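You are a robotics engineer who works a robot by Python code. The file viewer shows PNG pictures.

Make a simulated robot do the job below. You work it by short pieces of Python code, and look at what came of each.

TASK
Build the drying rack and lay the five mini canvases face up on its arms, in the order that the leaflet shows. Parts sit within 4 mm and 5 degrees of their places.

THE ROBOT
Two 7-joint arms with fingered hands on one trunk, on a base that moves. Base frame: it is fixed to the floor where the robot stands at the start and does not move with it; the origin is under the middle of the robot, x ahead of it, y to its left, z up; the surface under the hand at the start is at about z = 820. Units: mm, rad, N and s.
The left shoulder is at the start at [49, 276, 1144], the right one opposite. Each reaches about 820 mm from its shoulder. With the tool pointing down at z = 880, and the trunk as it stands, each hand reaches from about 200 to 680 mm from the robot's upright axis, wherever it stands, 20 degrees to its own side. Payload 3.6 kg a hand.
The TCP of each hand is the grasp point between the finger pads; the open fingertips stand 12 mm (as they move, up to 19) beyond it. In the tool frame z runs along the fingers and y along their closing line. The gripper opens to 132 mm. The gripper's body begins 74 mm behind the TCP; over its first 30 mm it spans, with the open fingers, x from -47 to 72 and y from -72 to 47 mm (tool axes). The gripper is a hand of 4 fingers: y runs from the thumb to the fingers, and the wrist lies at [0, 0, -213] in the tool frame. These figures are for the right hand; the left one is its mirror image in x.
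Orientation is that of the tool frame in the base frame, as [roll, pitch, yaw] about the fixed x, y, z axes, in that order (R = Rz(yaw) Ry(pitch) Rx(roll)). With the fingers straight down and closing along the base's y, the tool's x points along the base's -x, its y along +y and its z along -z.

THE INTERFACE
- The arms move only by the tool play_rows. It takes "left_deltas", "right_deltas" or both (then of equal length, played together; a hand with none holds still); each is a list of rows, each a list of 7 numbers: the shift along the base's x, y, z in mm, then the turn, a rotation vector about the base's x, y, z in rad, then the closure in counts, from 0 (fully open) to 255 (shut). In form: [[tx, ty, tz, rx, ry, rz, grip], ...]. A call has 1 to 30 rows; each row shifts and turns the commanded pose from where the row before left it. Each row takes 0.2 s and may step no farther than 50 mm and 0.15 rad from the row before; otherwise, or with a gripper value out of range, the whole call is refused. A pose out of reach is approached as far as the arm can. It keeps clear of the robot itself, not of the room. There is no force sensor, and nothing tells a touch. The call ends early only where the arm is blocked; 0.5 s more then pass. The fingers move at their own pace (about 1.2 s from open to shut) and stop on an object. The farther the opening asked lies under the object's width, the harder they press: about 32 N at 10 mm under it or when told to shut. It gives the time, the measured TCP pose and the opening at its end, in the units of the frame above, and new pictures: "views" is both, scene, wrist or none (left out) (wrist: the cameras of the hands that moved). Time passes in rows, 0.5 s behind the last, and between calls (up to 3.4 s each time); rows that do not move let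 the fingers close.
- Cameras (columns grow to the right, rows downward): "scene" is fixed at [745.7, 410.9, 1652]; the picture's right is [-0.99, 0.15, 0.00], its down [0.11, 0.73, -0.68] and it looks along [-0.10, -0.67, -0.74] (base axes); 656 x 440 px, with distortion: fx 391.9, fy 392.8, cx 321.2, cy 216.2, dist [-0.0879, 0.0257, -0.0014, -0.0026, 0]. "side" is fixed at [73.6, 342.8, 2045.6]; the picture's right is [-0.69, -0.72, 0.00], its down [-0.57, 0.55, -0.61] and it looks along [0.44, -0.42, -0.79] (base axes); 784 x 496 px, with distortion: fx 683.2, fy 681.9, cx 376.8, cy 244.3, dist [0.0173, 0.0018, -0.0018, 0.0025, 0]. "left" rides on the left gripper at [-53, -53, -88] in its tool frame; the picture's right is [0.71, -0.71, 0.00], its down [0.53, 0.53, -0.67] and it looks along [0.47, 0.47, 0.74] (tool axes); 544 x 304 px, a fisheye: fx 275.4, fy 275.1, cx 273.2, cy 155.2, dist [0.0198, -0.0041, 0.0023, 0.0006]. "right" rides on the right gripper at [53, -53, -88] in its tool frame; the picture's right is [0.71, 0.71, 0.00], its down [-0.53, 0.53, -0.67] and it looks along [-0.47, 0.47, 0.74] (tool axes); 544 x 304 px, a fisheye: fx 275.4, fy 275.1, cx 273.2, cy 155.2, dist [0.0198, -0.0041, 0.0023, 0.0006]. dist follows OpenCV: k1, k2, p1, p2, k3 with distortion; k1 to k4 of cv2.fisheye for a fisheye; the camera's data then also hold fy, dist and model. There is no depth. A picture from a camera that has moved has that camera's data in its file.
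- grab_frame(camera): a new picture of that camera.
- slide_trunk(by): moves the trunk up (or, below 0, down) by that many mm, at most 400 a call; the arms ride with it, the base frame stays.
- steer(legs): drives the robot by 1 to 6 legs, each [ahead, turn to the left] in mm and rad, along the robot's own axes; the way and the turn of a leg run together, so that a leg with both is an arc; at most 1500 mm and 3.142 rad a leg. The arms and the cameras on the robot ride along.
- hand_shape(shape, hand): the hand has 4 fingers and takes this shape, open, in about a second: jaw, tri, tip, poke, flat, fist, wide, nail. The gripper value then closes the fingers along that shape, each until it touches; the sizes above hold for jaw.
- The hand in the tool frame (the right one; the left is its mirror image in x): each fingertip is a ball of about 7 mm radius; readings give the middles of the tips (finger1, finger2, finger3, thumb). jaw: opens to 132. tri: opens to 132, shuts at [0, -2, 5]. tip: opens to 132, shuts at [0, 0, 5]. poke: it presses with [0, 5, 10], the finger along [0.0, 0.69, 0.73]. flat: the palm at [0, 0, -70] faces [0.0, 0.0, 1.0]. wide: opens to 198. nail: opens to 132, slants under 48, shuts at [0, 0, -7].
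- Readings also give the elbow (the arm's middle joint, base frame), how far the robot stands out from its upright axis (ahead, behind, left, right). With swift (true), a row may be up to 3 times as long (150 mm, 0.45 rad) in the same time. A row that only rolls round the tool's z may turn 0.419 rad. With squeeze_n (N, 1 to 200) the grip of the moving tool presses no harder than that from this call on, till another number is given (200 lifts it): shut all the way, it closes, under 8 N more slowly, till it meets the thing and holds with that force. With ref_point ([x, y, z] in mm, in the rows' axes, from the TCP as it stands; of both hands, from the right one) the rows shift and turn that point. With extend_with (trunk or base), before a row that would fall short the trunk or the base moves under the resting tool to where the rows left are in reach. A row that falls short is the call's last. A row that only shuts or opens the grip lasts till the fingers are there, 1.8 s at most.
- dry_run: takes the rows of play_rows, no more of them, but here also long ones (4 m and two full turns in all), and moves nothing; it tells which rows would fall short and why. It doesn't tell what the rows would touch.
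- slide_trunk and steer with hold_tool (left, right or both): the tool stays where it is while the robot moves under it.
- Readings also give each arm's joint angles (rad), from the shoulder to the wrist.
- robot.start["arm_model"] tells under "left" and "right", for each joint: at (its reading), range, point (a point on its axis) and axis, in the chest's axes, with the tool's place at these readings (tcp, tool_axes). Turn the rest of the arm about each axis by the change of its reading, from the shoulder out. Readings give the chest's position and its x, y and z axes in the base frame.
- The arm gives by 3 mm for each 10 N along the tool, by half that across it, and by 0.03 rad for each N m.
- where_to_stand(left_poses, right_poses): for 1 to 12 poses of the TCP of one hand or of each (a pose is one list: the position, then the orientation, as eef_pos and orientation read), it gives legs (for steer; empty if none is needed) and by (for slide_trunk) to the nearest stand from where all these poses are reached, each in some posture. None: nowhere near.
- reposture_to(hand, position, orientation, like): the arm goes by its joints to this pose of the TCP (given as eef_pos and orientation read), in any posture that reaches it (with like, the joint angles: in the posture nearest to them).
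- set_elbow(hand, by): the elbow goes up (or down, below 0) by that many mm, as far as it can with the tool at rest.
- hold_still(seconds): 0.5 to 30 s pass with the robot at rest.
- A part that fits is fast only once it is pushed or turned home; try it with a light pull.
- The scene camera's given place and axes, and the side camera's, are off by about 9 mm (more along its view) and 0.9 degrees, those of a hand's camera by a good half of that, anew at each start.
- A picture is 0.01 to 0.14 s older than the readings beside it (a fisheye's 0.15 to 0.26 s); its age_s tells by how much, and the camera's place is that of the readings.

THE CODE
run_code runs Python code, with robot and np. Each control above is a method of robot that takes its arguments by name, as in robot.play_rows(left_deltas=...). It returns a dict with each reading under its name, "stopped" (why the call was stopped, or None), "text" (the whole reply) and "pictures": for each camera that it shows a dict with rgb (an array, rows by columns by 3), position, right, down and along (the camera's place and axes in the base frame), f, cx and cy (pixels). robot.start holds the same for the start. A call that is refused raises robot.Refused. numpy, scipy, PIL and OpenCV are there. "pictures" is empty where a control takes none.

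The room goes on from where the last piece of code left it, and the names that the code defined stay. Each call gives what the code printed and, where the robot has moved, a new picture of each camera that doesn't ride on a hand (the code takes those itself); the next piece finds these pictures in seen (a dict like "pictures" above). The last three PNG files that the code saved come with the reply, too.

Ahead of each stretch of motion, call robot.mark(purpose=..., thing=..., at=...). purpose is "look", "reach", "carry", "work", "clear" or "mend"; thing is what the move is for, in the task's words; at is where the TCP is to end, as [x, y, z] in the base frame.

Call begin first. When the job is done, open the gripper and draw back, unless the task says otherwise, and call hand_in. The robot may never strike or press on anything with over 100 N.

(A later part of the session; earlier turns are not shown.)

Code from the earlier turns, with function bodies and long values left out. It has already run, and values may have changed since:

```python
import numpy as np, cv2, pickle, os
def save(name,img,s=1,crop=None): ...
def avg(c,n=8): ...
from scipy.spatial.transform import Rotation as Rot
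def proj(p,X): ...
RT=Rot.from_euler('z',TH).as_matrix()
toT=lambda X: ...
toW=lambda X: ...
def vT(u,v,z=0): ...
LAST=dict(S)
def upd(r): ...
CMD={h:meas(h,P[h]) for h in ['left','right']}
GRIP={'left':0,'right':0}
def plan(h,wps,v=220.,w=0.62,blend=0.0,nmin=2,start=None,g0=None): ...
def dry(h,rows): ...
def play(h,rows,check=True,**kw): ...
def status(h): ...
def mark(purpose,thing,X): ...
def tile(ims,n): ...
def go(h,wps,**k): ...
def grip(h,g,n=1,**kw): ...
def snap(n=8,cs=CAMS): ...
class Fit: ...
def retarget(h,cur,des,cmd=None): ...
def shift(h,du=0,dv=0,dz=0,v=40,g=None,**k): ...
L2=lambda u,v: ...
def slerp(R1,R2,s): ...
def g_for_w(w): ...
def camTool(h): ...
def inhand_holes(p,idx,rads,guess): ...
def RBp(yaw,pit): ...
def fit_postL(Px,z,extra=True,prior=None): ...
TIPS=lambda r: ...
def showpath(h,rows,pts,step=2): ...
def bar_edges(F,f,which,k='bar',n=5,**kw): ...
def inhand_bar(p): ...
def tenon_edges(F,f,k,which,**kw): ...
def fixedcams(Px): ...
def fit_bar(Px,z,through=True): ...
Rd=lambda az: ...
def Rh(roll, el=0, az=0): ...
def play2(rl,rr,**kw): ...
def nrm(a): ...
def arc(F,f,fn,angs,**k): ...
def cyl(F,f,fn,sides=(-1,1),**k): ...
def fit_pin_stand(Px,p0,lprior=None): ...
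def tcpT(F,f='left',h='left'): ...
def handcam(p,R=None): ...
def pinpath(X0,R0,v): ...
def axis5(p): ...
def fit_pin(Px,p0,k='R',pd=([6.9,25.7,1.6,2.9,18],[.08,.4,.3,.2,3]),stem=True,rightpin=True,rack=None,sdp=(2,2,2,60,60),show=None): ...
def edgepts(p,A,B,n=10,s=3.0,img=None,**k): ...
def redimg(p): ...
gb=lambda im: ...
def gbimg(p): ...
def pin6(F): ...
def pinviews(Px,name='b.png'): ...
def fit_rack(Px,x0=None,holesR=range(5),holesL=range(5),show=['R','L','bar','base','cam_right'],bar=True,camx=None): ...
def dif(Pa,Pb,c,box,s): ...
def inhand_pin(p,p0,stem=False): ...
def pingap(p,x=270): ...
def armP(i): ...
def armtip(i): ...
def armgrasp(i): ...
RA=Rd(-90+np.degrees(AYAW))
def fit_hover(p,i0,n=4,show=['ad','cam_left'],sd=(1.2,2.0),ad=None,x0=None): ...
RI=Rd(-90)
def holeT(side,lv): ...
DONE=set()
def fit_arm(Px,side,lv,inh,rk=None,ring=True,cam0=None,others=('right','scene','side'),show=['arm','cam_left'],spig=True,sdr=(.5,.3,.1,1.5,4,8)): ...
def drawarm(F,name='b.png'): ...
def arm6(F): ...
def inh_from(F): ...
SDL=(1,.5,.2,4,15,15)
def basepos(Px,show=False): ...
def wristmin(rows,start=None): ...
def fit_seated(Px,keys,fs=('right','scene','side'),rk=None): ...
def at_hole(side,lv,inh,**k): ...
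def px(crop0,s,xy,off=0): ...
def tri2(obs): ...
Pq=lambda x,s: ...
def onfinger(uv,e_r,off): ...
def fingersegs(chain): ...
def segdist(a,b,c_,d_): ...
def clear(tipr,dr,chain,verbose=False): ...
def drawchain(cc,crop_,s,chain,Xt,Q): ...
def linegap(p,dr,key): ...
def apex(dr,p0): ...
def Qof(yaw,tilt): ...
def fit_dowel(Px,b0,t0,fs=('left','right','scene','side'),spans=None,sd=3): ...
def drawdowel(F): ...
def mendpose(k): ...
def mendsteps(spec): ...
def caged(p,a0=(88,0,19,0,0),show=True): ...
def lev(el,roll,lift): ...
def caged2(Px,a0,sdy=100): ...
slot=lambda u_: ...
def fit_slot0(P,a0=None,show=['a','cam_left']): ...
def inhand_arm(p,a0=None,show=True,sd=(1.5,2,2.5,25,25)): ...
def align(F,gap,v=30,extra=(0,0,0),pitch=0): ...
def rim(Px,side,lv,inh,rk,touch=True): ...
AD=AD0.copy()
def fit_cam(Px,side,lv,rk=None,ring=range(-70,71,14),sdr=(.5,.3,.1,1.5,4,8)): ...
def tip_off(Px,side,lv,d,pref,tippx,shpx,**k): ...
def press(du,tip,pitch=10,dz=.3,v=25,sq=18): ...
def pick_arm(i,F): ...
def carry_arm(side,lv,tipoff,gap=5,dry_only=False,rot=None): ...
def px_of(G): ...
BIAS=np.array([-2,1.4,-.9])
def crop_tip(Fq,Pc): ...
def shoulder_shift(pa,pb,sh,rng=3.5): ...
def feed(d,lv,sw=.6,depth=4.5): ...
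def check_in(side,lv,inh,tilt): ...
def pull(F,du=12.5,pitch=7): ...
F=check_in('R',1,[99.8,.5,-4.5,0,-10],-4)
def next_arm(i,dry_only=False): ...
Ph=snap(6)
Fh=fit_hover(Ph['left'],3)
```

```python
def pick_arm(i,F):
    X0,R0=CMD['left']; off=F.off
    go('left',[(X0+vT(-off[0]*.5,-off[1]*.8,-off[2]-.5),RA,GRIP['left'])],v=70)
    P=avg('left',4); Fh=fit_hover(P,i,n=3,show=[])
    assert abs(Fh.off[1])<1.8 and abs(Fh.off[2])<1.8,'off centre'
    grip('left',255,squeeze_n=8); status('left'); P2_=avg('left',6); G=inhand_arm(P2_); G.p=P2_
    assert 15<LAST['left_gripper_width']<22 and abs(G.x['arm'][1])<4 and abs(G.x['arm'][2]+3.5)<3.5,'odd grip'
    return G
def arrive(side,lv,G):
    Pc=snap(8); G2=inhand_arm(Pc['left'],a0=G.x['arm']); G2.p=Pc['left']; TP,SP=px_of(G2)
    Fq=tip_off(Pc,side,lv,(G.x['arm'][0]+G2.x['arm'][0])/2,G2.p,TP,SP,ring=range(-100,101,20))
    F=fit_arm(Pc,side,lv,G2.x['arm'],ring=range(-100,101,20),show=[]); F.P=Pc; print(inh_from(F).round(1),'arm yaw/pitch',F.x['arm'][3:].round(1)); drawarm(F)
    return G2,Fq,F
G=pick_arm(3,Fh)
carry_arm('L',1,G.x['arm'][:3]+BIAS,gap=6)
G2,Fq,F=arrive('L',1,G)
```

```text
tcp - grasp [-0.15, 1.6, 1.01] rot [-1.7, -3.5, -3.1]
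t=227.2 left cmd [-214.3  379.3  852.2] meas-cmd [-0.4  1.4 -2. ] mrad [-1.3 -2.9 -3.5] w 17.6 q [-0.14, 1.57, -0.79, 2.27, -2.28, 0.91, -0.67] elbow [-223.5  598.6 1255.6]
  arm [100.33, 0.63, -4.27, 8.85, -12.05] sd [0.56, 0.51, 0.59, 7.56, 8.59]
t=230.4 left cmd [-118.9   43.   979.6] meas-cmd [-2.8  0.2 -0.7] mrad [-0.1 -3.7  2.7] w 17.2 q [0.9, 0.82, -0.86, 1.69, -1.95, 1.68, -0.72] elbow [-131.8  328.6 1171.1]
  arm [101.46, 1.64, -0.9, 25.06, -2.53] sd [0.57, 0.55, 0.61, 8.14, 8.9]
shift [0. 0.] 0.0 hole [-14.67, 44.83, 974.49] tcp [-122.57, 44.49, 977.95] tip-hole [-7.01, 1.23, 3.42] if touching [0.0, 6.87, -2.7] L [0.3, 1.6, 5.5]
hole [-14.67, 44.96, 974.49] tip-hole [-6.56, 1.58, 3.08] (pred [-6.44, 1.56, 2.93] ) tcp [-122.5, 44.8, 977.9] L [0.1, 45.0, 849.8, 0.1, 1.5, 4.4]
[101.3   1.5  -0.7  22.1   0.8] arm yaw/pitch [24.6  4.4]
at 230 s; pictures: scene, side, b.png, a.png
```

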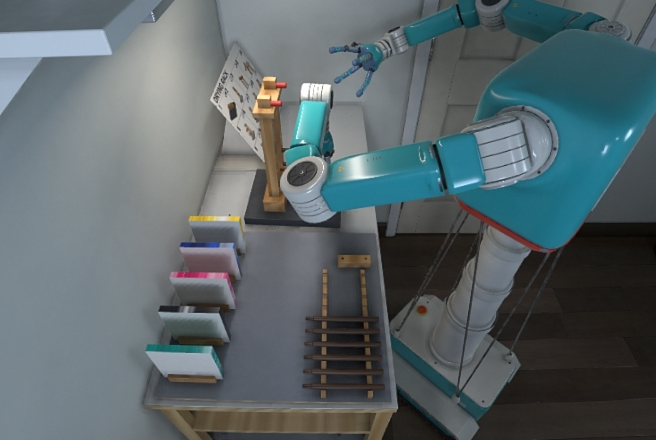

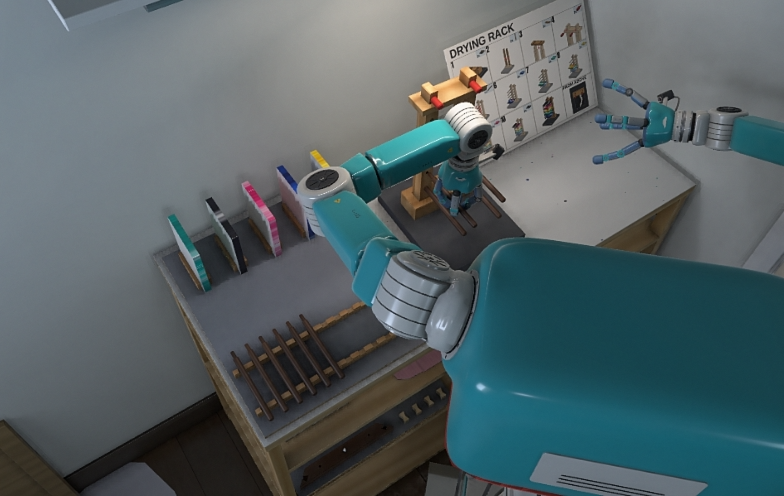

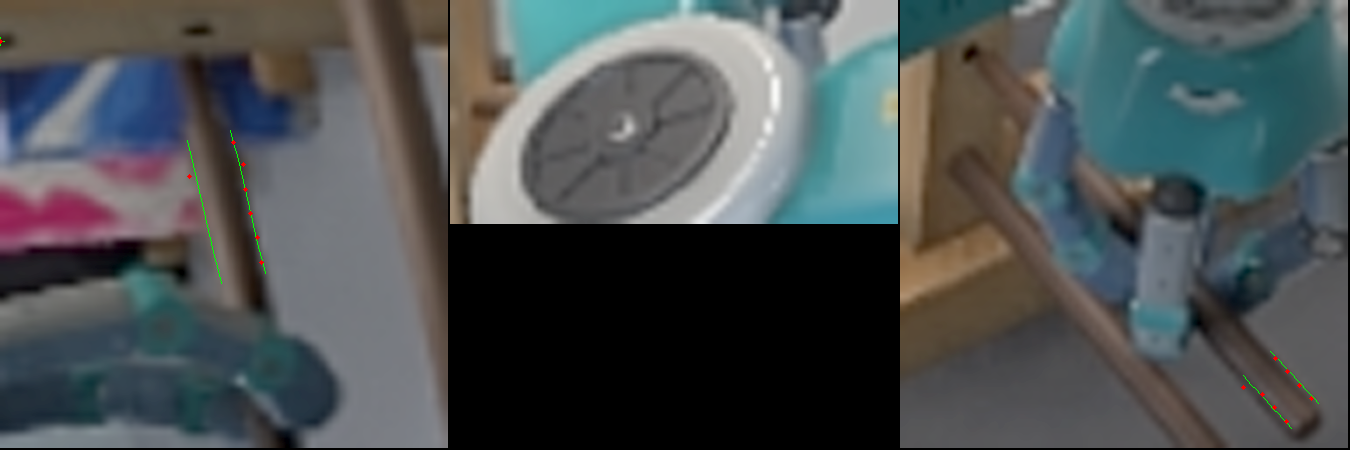

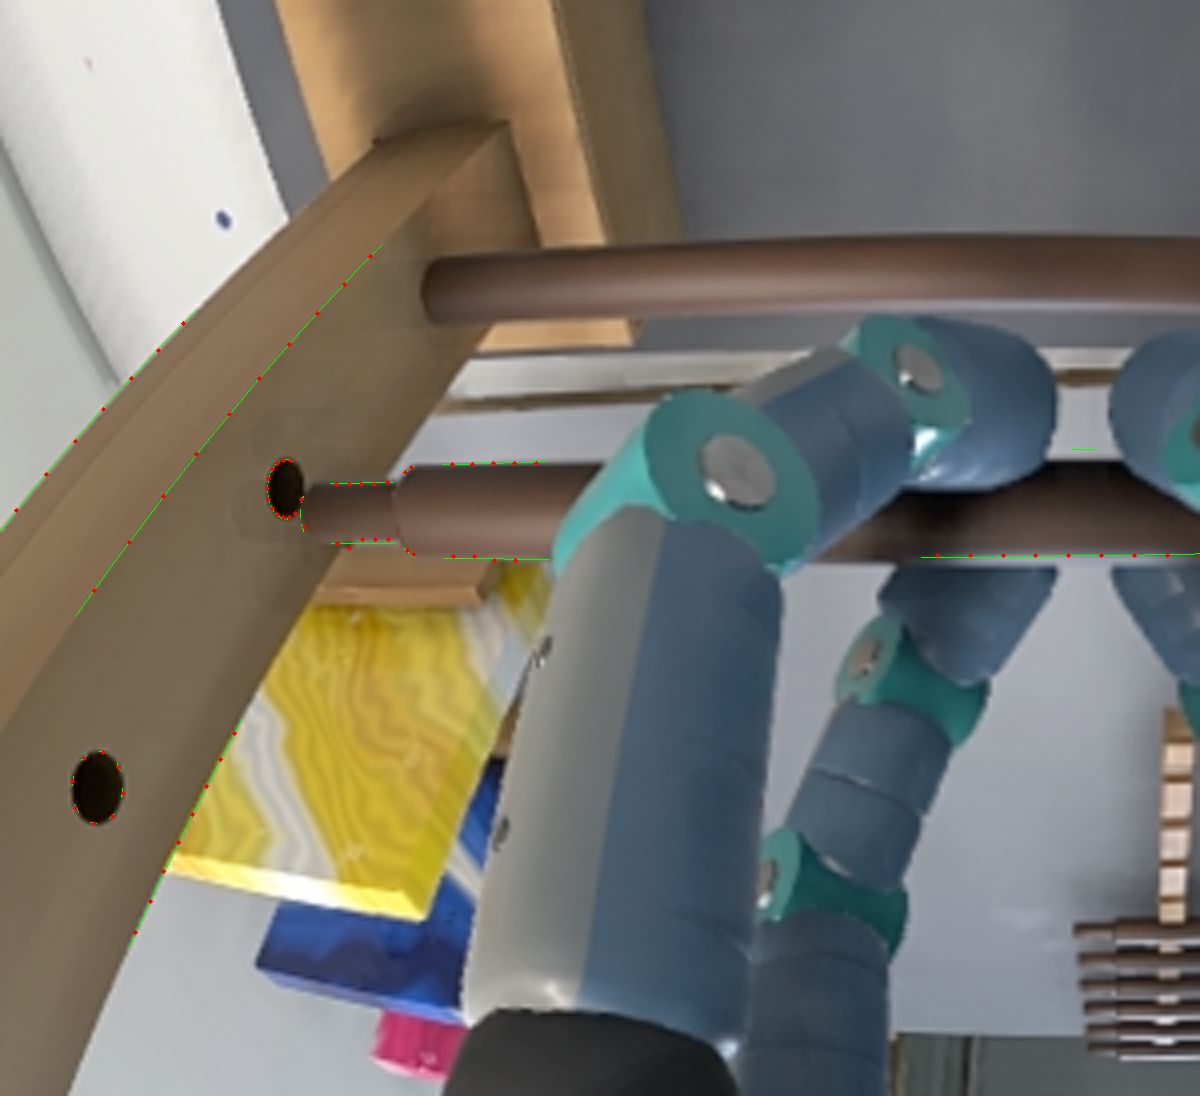

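```python
Pc=F.P
G2=inhand_arm(Pc['left'],a0=[101,.5,0,5,0],sd=(3,3,3,40,40)); G2=inhand_arm(Pc['left'],a0=G2.x['arm'],sd=(3,3,3,40,40)); G2.p=Pc['left']
save('a.png',tile([G.draw('left',(60,100,440,200),4),G2.draw('left',(60,100,440,200),4)],1)); print(LAST['left_fingertips'])
p3=avg('left',6); print(shoulder_shift(Pc['left'],p3,px_of(G2)[1]))
```

```text
arm [101.03, 0.97, -0.53, 8.01, -3.47] sd [0.64, 0.6, 0.67, 8.77, 9.67]
  arm [101.12, 1.06, -0.63, 9.25, -4.85] sd [0.64, 0.6, 0.67, 8.78, 9.67]
[[-14.0, 0.6, 5.3], [-0.1, 13.7, 4.5], [13.5, -0.2, 4.1], [-0.4, -13.7, 4.6]]
(array([0., 0.]), np.float64(0.002645432949066162))
at 230 s; pictures: a.png
```

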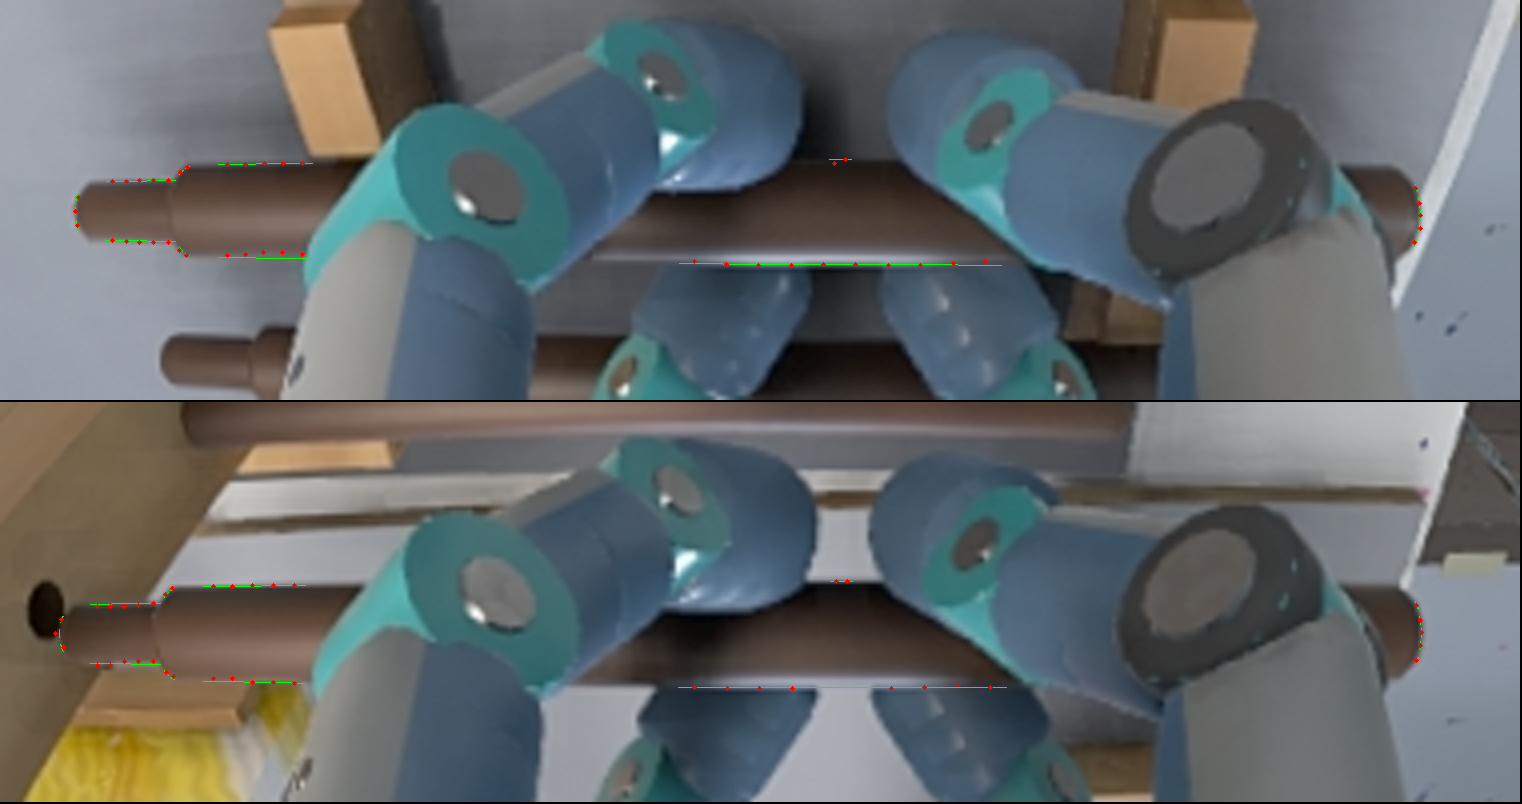

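```python
TP,SP=px_of(G2)
Fq=tip_off(Pc,'L',1,101.1,G2.p,TP,SP,ring=range(-100,101,20))
F=fit_arm(Pc,'L',1,G2.x['arm'],ring=range(-100,101,20),show=[]); F.P=Pc; print(inh_from(F).round(1),'arm yaw/pitch',F.x['arm'][3:].round(1))
d=(Fq.d+F.d)/2; tip=F.H+d; a6=arm6(F)
X,R=retarget('left',np.r_[tip,0,a6[4]*.5,a6[5]*.6],np.r_[F.H+[-2,.3,.3],0,2,0]); go('left',[(X,R,255)],v=14); status('left')
Pc=snap(8); Fq=tip_off(Pc,'L',1,101.1,G2.p,TP,SP); crop_tip(Fq,Pc)
F3=fit_arm(Pc,'L',1,inh_from(F),ring=range(-80,81,16),spig=4,show=[]); print(inh_from(F3).round(1))
```

```text
shift [0. 0.] 0.0 hole [-14.67, 44.83, 974.49] tcp [-122.57, 44.49, 977.95] tip-hole [-6.8, 1.08, 3.22] if touching [0.0, 6.54, -2.72] L [0.3, 1.6, 5.5]
hole [-14.56, 44.82, 974.48] tip-hole [-7.13, 0.8, 3.56] (pred [-6.89, 1.12, 3.21] ) tcp [-122.4, 44.5, 977.7] L [0.3, 44.9, 849.8, 0.2, 1.5, 6.2]
[100.7   0.7  -0.2   3.8   1.9] arm yaw/pitch [8.  7.1]
t=231.4 left cmd [-114.    42.8  977.1] meas-cmd [-1.5  0.2 -0.5] mrad [ 0.6 -0.6  3. ] w 17.1 q [0.9, 0.82, -0.86, 1.66, -1.94, 1.67, -0.75] elbow [-133.5  328.3 1175.1]
shift [-0.2 -0.4] 0.193 hole [-14.68, 44.93, 974.49] tcp [-116.77, 43.59, 975.86] tip-hole [-0.98, -0.84, 0.19] if touching [0.0, -0.06, -0.68] L [-0.0, 1.1, 7.0]
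hole [-14.61, 44.87, 974.49] tip-hole [-2.01, -0.89, 0.74] (pred [-1.49, -0.85, 0.67] ) tcp [-116.7, 43.4, 975.8] L [0.2, 45.0, 849.8, -0.0, 1.2, 8.0]
[100.1   0.7  -0.1   1.6   6.2]
at 231 s; pictures: scene, side, c.png
```

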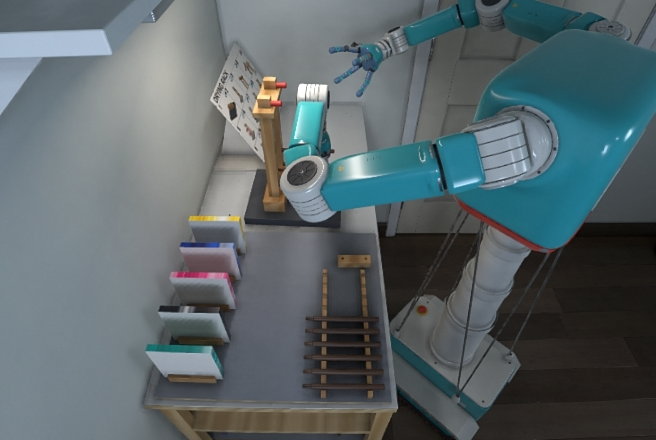

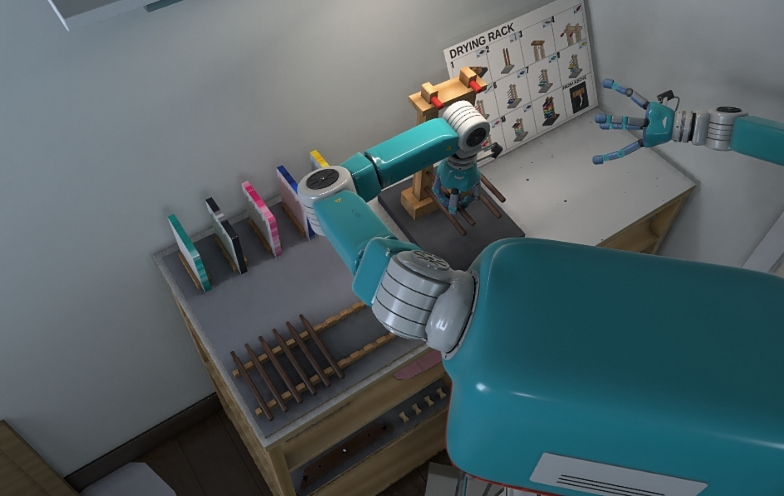

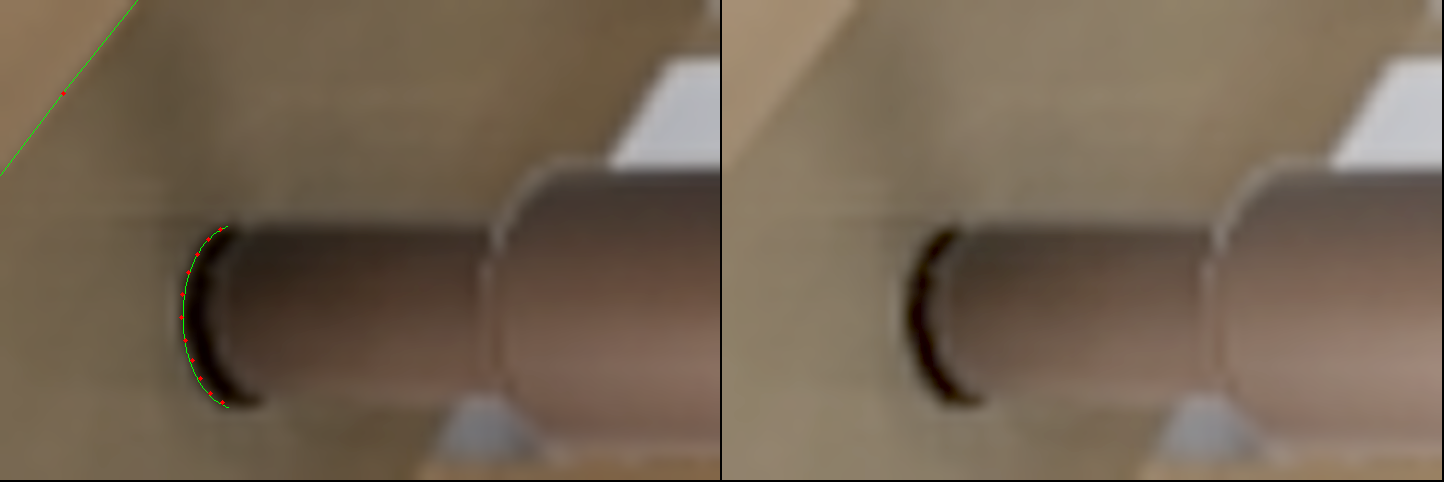

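```python
feed([-1.5,-.35,-.05],1)
Pc=snap(8); Fq=tip_off(Pc,'L',1,100.7,G2.p,TP,SP,sdr=SDL); crop_tip(Fq,Pc)
```

```text
t=233.1 left cmd [-107.    43.1  977.2] meas-cmd [-1.8  0.7 -1. ] mrad [ 0.9 -1.4  2.7] w 16.8 q [0.9, 0.82, -0.86, 1.64, -1.94, 1.67, -0.77] elbow [-131.3  330.9 1173.9]
shift [-0.1  1. ] 0.145 hole [-13.59, 45.31, 974.68] tcp [-109.6, 44.32, 974.58] tip-hole [4.69, -0.08, -0.27] if touching [0.0, -3.84, 3.84] L [-2.5, 9.7, 3.5]
at 233 s; pictures: scene, side, c.png
```

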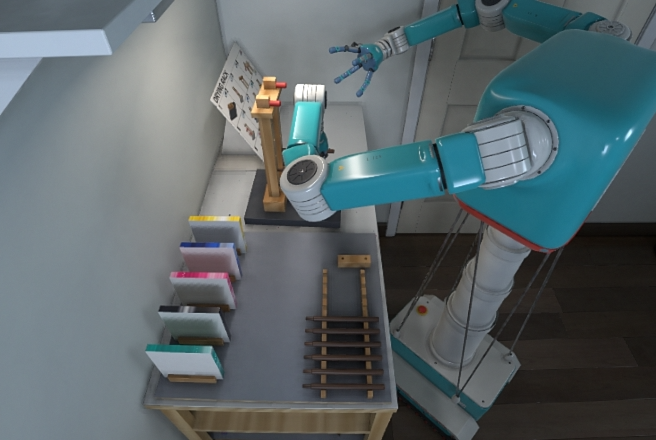

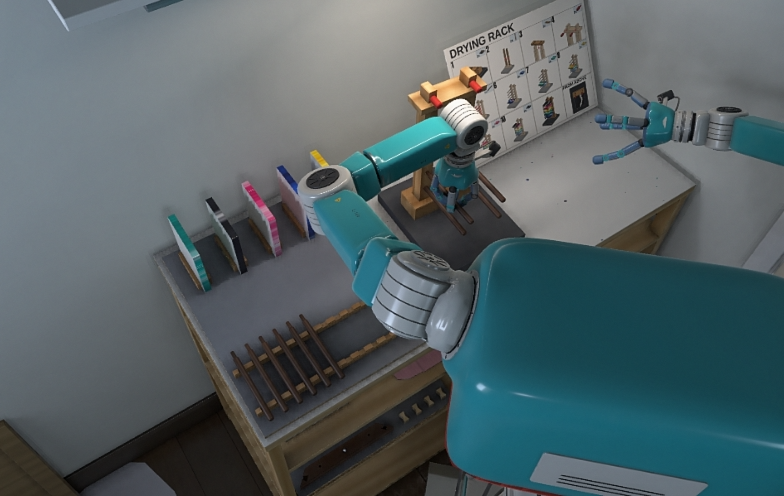

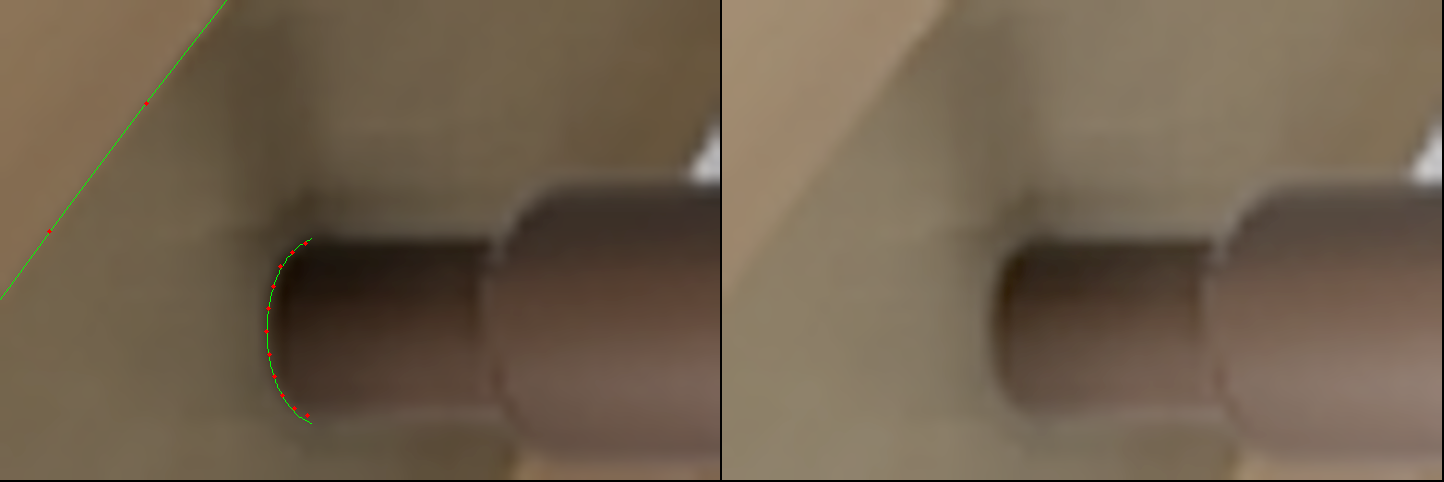

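```python
press(8,Fq.tip,pitch=12,dz=.5,sq=8)
press(12.5,Fq.tip+[8,0,.5],pitch=4,dz=.3,sq=15)
F=check_in('L',1,[100,.7,0,3,3],20); drawarm(F)
```

```text
t=234.4 left cmd [-98.9  43.1 978.9] meas-cmd [-2.6  0.1 -0. ] mrad [ 0.9 -3.4  3. ] w 16.8 q [0.91, 0.83, -0.85, 1.61, -1.92, 1.67, -0.8] elbow [-132.2  328.1 1175.7]
t=235.9 left cmd [-86.4  43.1 979.6] meas-cmd [-1.5  0.8 -2.6] mrad [-1.6 -0.1  0.1] w 7.3 q [0.92, 0.83, -0.85, 1.56, -1.92, 1.65, -0.85] elbow [-129.1  330.  1178.3]
hole [-12.15, 44.74, 974.88] tip-hole [23.22, -0.56, -3.27] (pred [22.36, -0.13, -3.14] ) tcp [-90.1, 43.9, 974.0] L [0.6, 44.8, 850.0, -0.3, 18.1, 4.9]
depth 21.51 in hand [101.2, 0.7, -0.1, 9.0, 5.8] base [0.1 0.4 1.1]
at 236 s; pictures: scene, side, b.png, a.png
```

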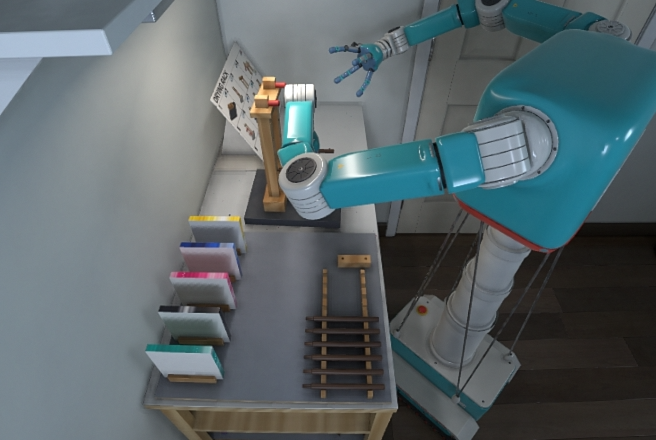

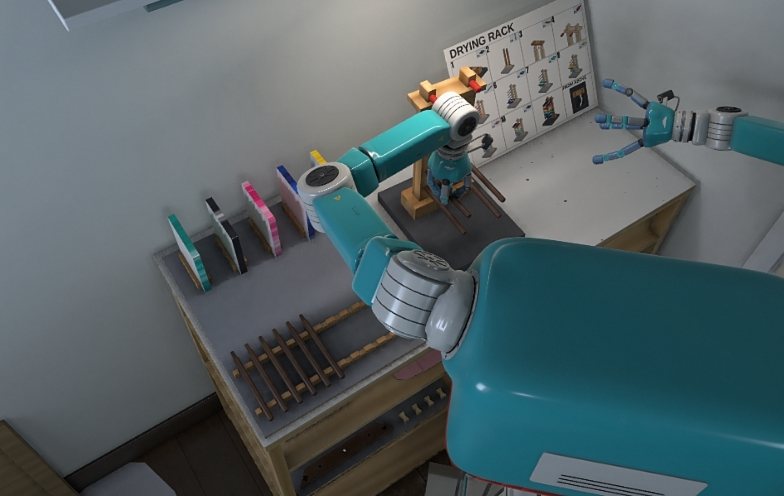

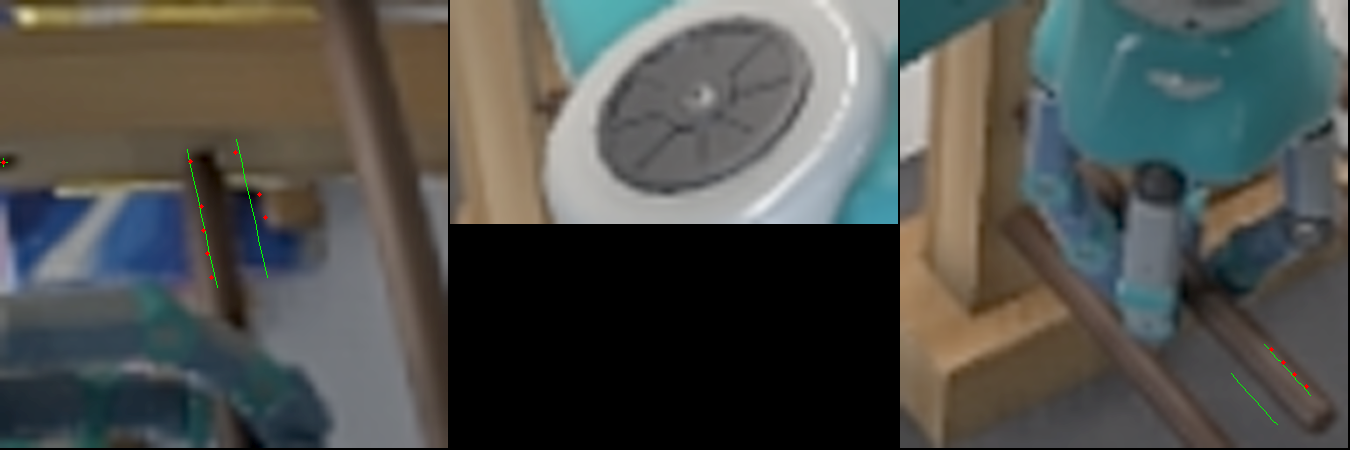

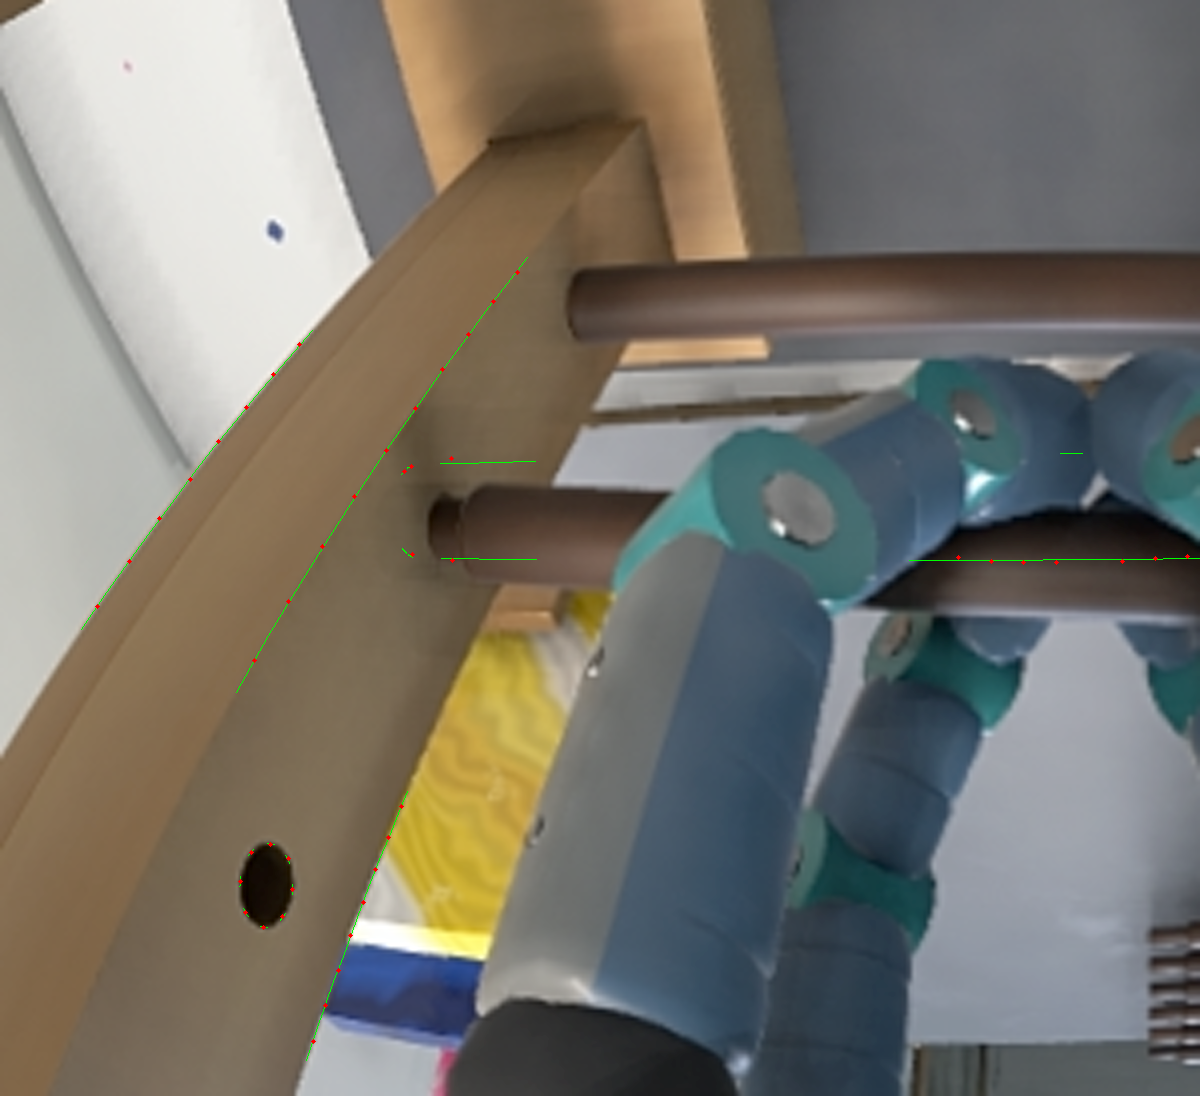

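```python
Pc=F.P
Fc=fit_cam(Pc,'L',1,rk={k:np.array(F.x[k]) for k in 'LR'},sdr=SDL,ring=False)
def fit_stuck(Pc,Fc,side,lv,a0):
    """arm with its spigot in the hole: depth, yaw, pitch"""
    cs={'left':Fc.cam('left'),'right':Fc.cam('right')}; cs.update(fixedcams(Pc)); H=Fc.H
    S=Fit(cs,{'s':(a0,[3,40,40]),'o':([0,0],[.25,.25]),'ad':(AD,[.03,.03,.3,.15])},campri={'left':(.2,.5),'right':(.3,.5),'scene':(.25,.25),'side':(.25,.25)})
    ax=lambda x:nrm([1,x['s'][1]*1e-3,x['s'][2]*1e-3]); Pq=lambda x,s:H+[0,*x['o']]+ax(x)*(x['s'][0]-s); D=lambda x:x['ad']; s0=a0[0]+H[0]-tcpT(Fc)[0][0]
    cyl(S,'left',lambda x:(Pq(x,22),Pq(x,s0-62),D(x)[0]),n=4,minstr=2); arc(S,'left',lambda x:(Pq(x,D(x)[3]),ax(x),D(x)[0]),[-70,-55,-30,0,30,55,70],sg=.5,minstr=1.5,smax=2.5)
    cyl(S,'left',lambda x:(Pq(x,s0-15),Pq(x,s0+15),D(x)[0]),sides=(-1,),n=8,minstr=2,sg=.5)
    cyl(S,'side',lambda x:(Pq(x,135),Pq(x,163),5.8),n=5,minstr=2,sg=.6,smax=2); cyl(S,'right',lambda x:(Pq(x,22),Pq(x,55),5.8),n=5,minstr=2,sg=.6,smax=2)
    S.solve(searches=(5,3,1.5),show=['s']); S.Pq=lambda s:Pq(S.x,s); S.s0=s0; return S
S=fit_stuck(Pc,Fc,'L',1,[12,0,-70]); X,_=tcpT(Fc); print(X,S.Pq(S.s0),S.s0)
save('a.png',S.draw('left',(60,100,480,220),4))
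u_,v_=proj(S.cam('side'),toW(S.Pq(120)))[0].astype(int); save('b.png',S.draw('side',(u_-40,v_-40,u_+40,v_+40),8))
```

```text
s [12.15, -5.74, -62.19] sd [0.37, 3.7, 3.62]
[-89.6  44.1 974. ] [-89.3  45.3 979.8] 89.83149433610309
at 236 s; pictures: a.png, b.png
```

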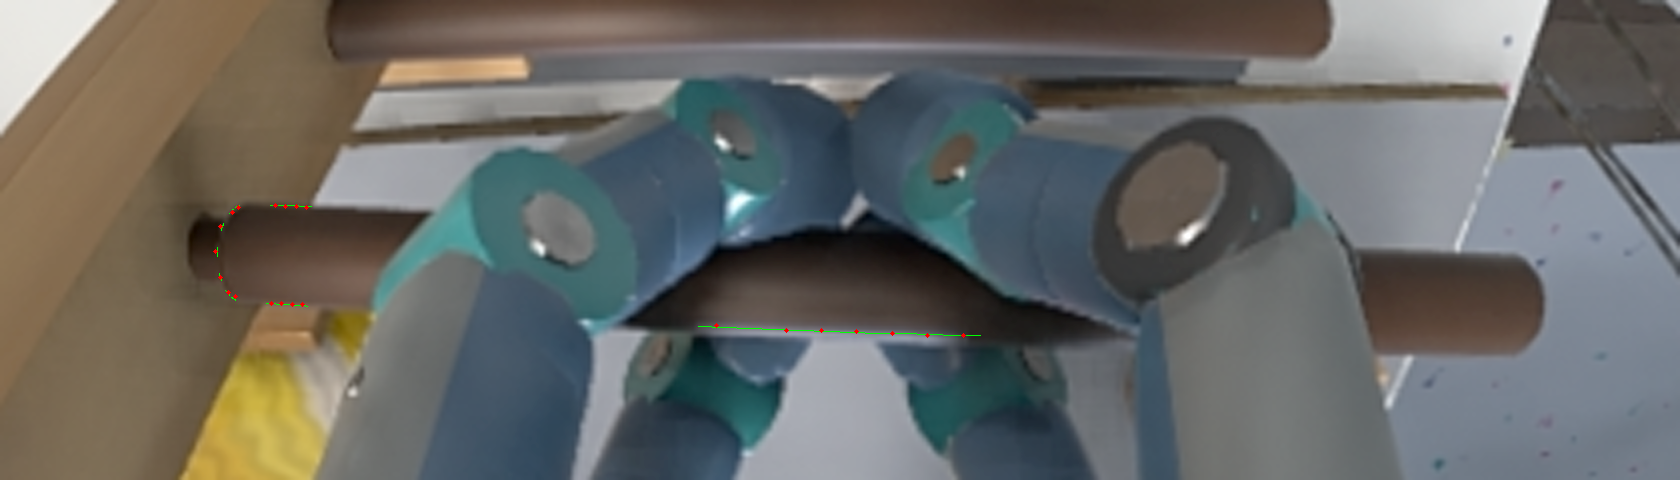

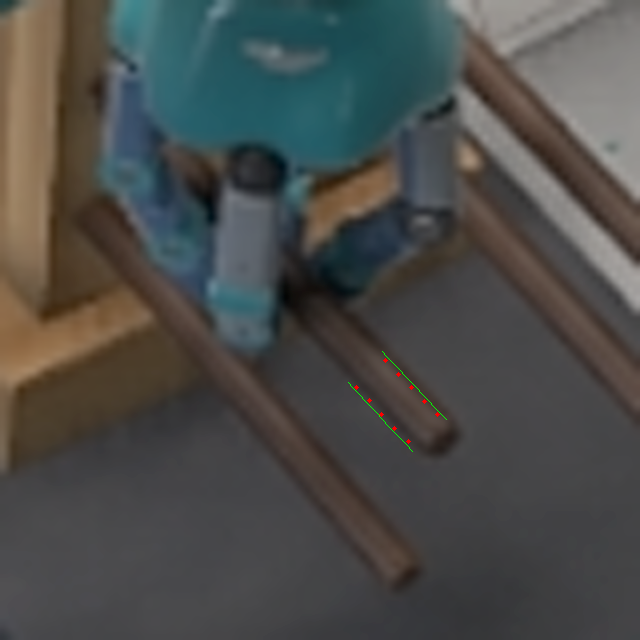

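```python
mark('mend','the fourth arm',toW([-102,45,979]))
grip('left',198,squeeze_n=8); status('left')
X0,R0=CMD['left']; go('left',[(toW([-100,43.8,979.8]),RI,198)],v=40); status('left')
Pc=snap(8); Fc=fit_cam(Pc,'L',1,sdr=SDL,ring=False); X,_=tcpT(Fc); print(Fc.x['L'],Fc.H)
S=fit_stuck(Pc,Fc,'L',1,[12,0,20]); print(X,S.Pq(S.s0),S.s0)
save('a.png',S.draw('left',(60,100,480,220),4))
u_,v_=proj(S.cam('side'),toW(S.Pq(120)))[0].astype(int); save('b.png',S.draw('side',(u_-40,v_-40,u_+40,v_+40),8))
```

```text
t=237.1 left cmd [-86.4  43.1 979.6] meas-cmd [-0.8  0.4 -0.4] mrad [-3.4 -2.2  0.2] w 30.8 q [0.92, 0.83, -0.85, 1.55, -1.92, 1.66, -0.86] elbow [-130.   329.6 1180.6]
t=238.2 left cmd [-100.    43.8  979.8] meas-cmd [-1.6  0.7 -0.7] mrad [ 0.  -5.2  1.9] w 30.5 q [0.91, 0.83, -0.86, 1.62, -1.94, 1.66, -0.78] elbow [-132.2  332.9 1178.7]
[  0.4  44.9 849.8  -1.1  -4.7   2. ] [-15.2  45.  974.4]
  s [11.25, 14.98, 28.24] sd [0.38, 3.47, 3.93]
[-101.4   44.5  977.4] [-102.1   43.6  971.8] 98.25238091385559
at 238 s; pictures: scene, side, a.png, b.png
```

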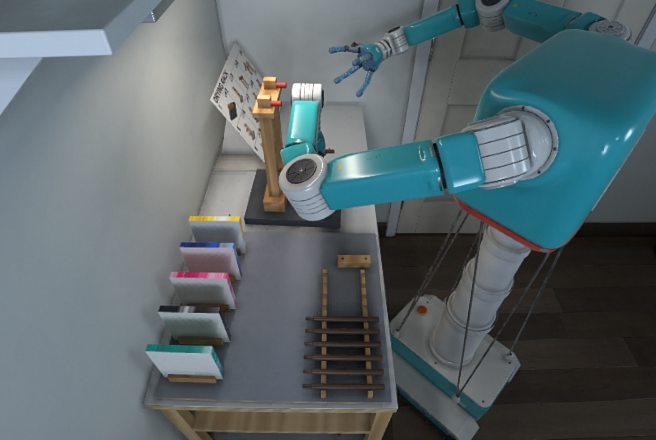

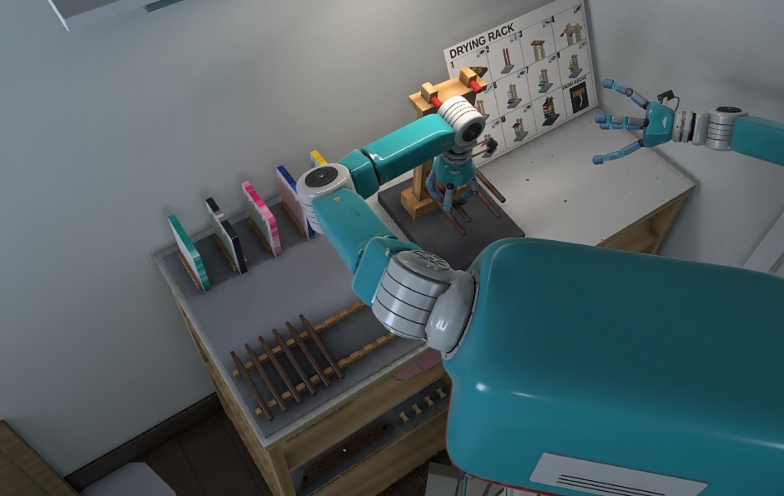

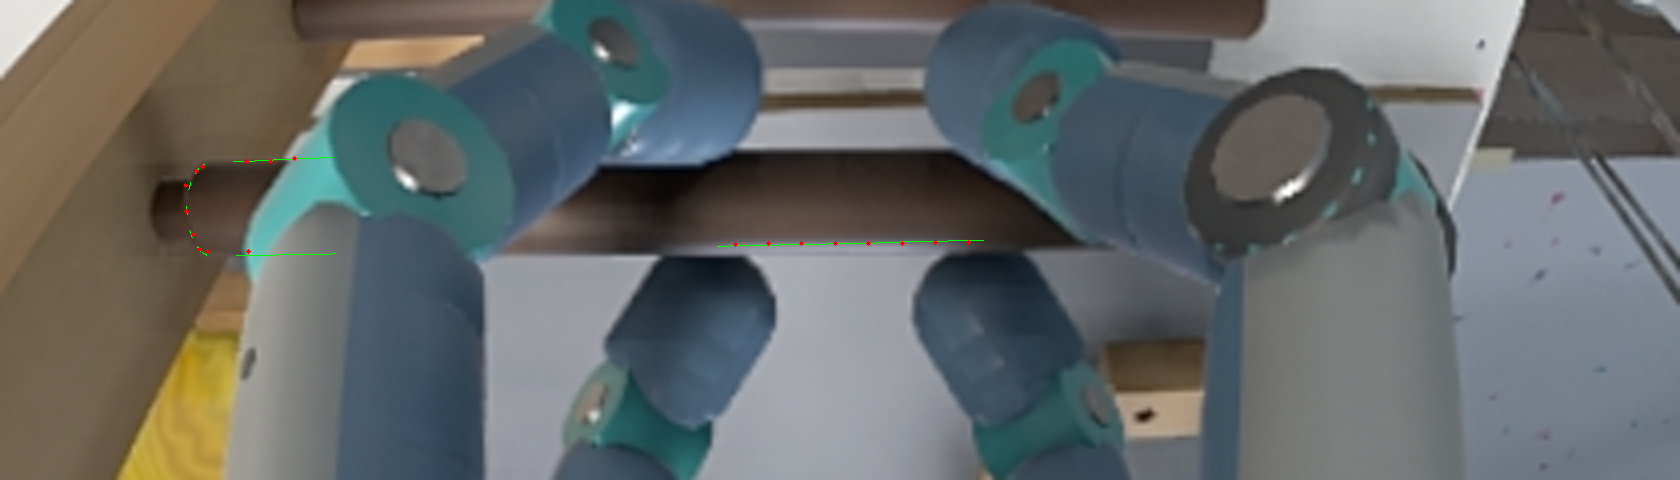

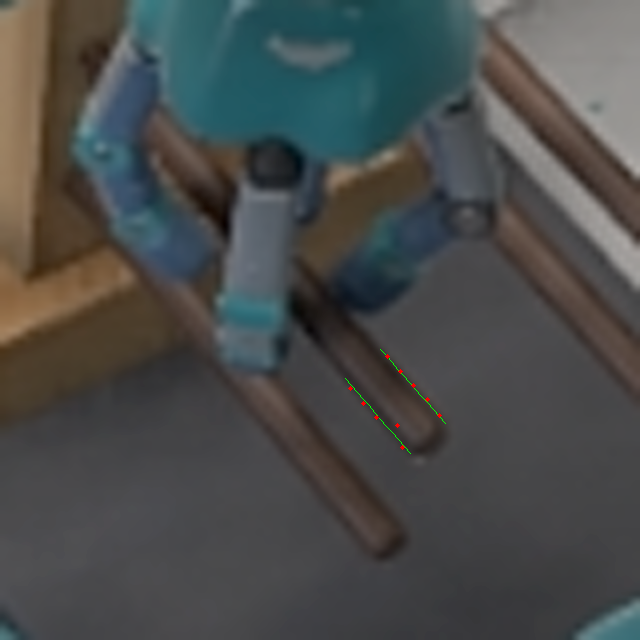

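```python
shift('left',0,0,1.6,v=15)
grip('left',255,squeeze_n=8); upd(robot.hold_still(seconds=.5)); status('left'); print(LAST['left_fingertips'])
Pc=snap(8); Fc=fit_cam(Pc,'L',1,sdr=SDL,ring=False); X,_=tcpT(Fc); print(Fc.x['L'],Fc.H)
S=fit_stuck(Pc,Fc,'L',1,[11.5,5,5]); print(X,S.Pq(S.s0),S.s0)
save('a.png',S.draw('left',(60,100,480,220),4))
```

```text
t=240.3 left cmd [-100.    43.8  981.4] meas-cmd [-1.8  0.5 -1.2] mrad [-0.7 -4.4  1.9] w 16.8 q [0.91, 0.84, -0.86, 1.63, -1.93, 1.67, -0.78] elbow [-130.2  332.3 1179.4]
[[-13.5, -0.5, 3.9], [0.6, 14.3, 4.2], [14.0, 0.0, 5.5], [0.3, -13.0, 4.5]]
[  0.4  44.9 849.8   0.4  -2.6   3.3] [-14.9  44.8 974.4]
  s [10.88, -3.9, 28.53] sd [0.38, 3.55, 4.07]
[-102.5   44.7  979.5] [-103.    45.   971.8] 99.05312074240959
at 240 s; pictures: scene, side, a.png
```

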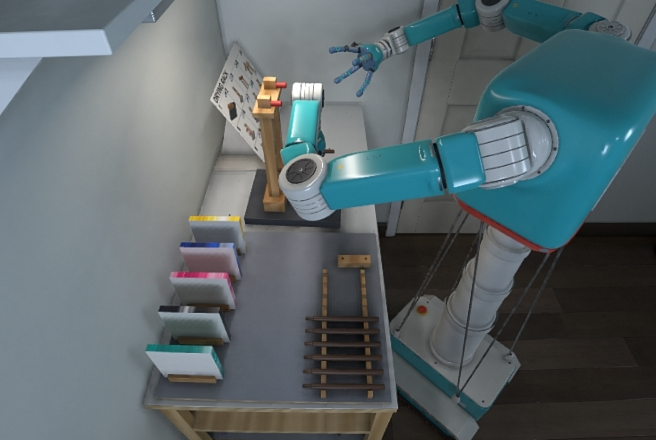

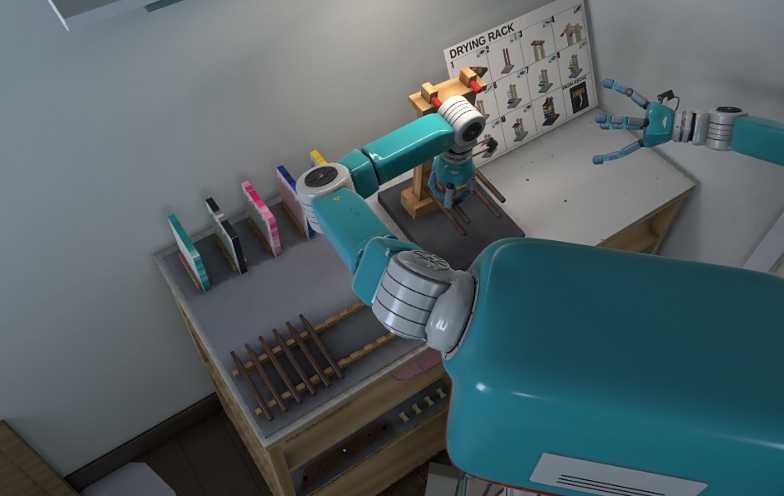

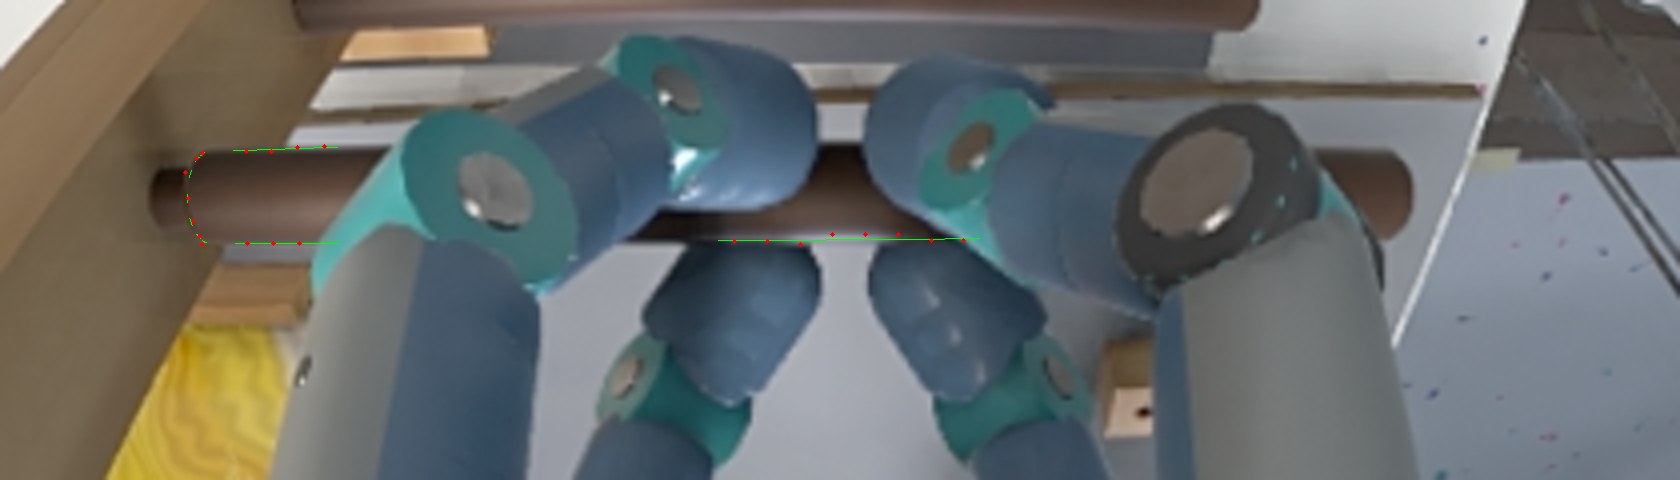

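```python
X0,R0=CMD['left']; mark('work','the fourth arm',X0+vT(11,0,3))
R1=RT@Rot.from_rotvec([0,.022,0]).as_matrix()@RT.T@R0
go('left',[(X0+vT(3,0,2.6),slerp(R0,R1,.7),255,15),(X0+vT(15.5,0,3.8),R1,255,22)],squeeze_n=11); status('left')
F=check_in('L',1,[99,.5,-8.5,0,-10],20); drawarm(F)
```

```text
t=241.7 left cmd [-84.5  43.8 985.2] meas-cmd [-7.3  0.1 -2.4] mrad [ 1.   5.3 -5.3] w 16.1 q [0.93, 0.83, -0.85, 1.56, -1.9, 1.66, -0.84] elbow [-133.1  331.8 1182.8]
hole [-10.98, 45.02, 974.76] tip-hole [15.28, 0.33, -0.78] (pred [16.16, -0.2, -3.18] ) tcp [-93.1, 44.7, 982.6] L [1.2, 45.0, 849.8, -1.2, 22.3, 5.9]
depth 14.66 in hand [97.6, 1.0, -6.1, 10.0, 17.3] base [-0.1  0.7 -3.2]
at 242 s; pictures: scene, side, b.png, a.png
```

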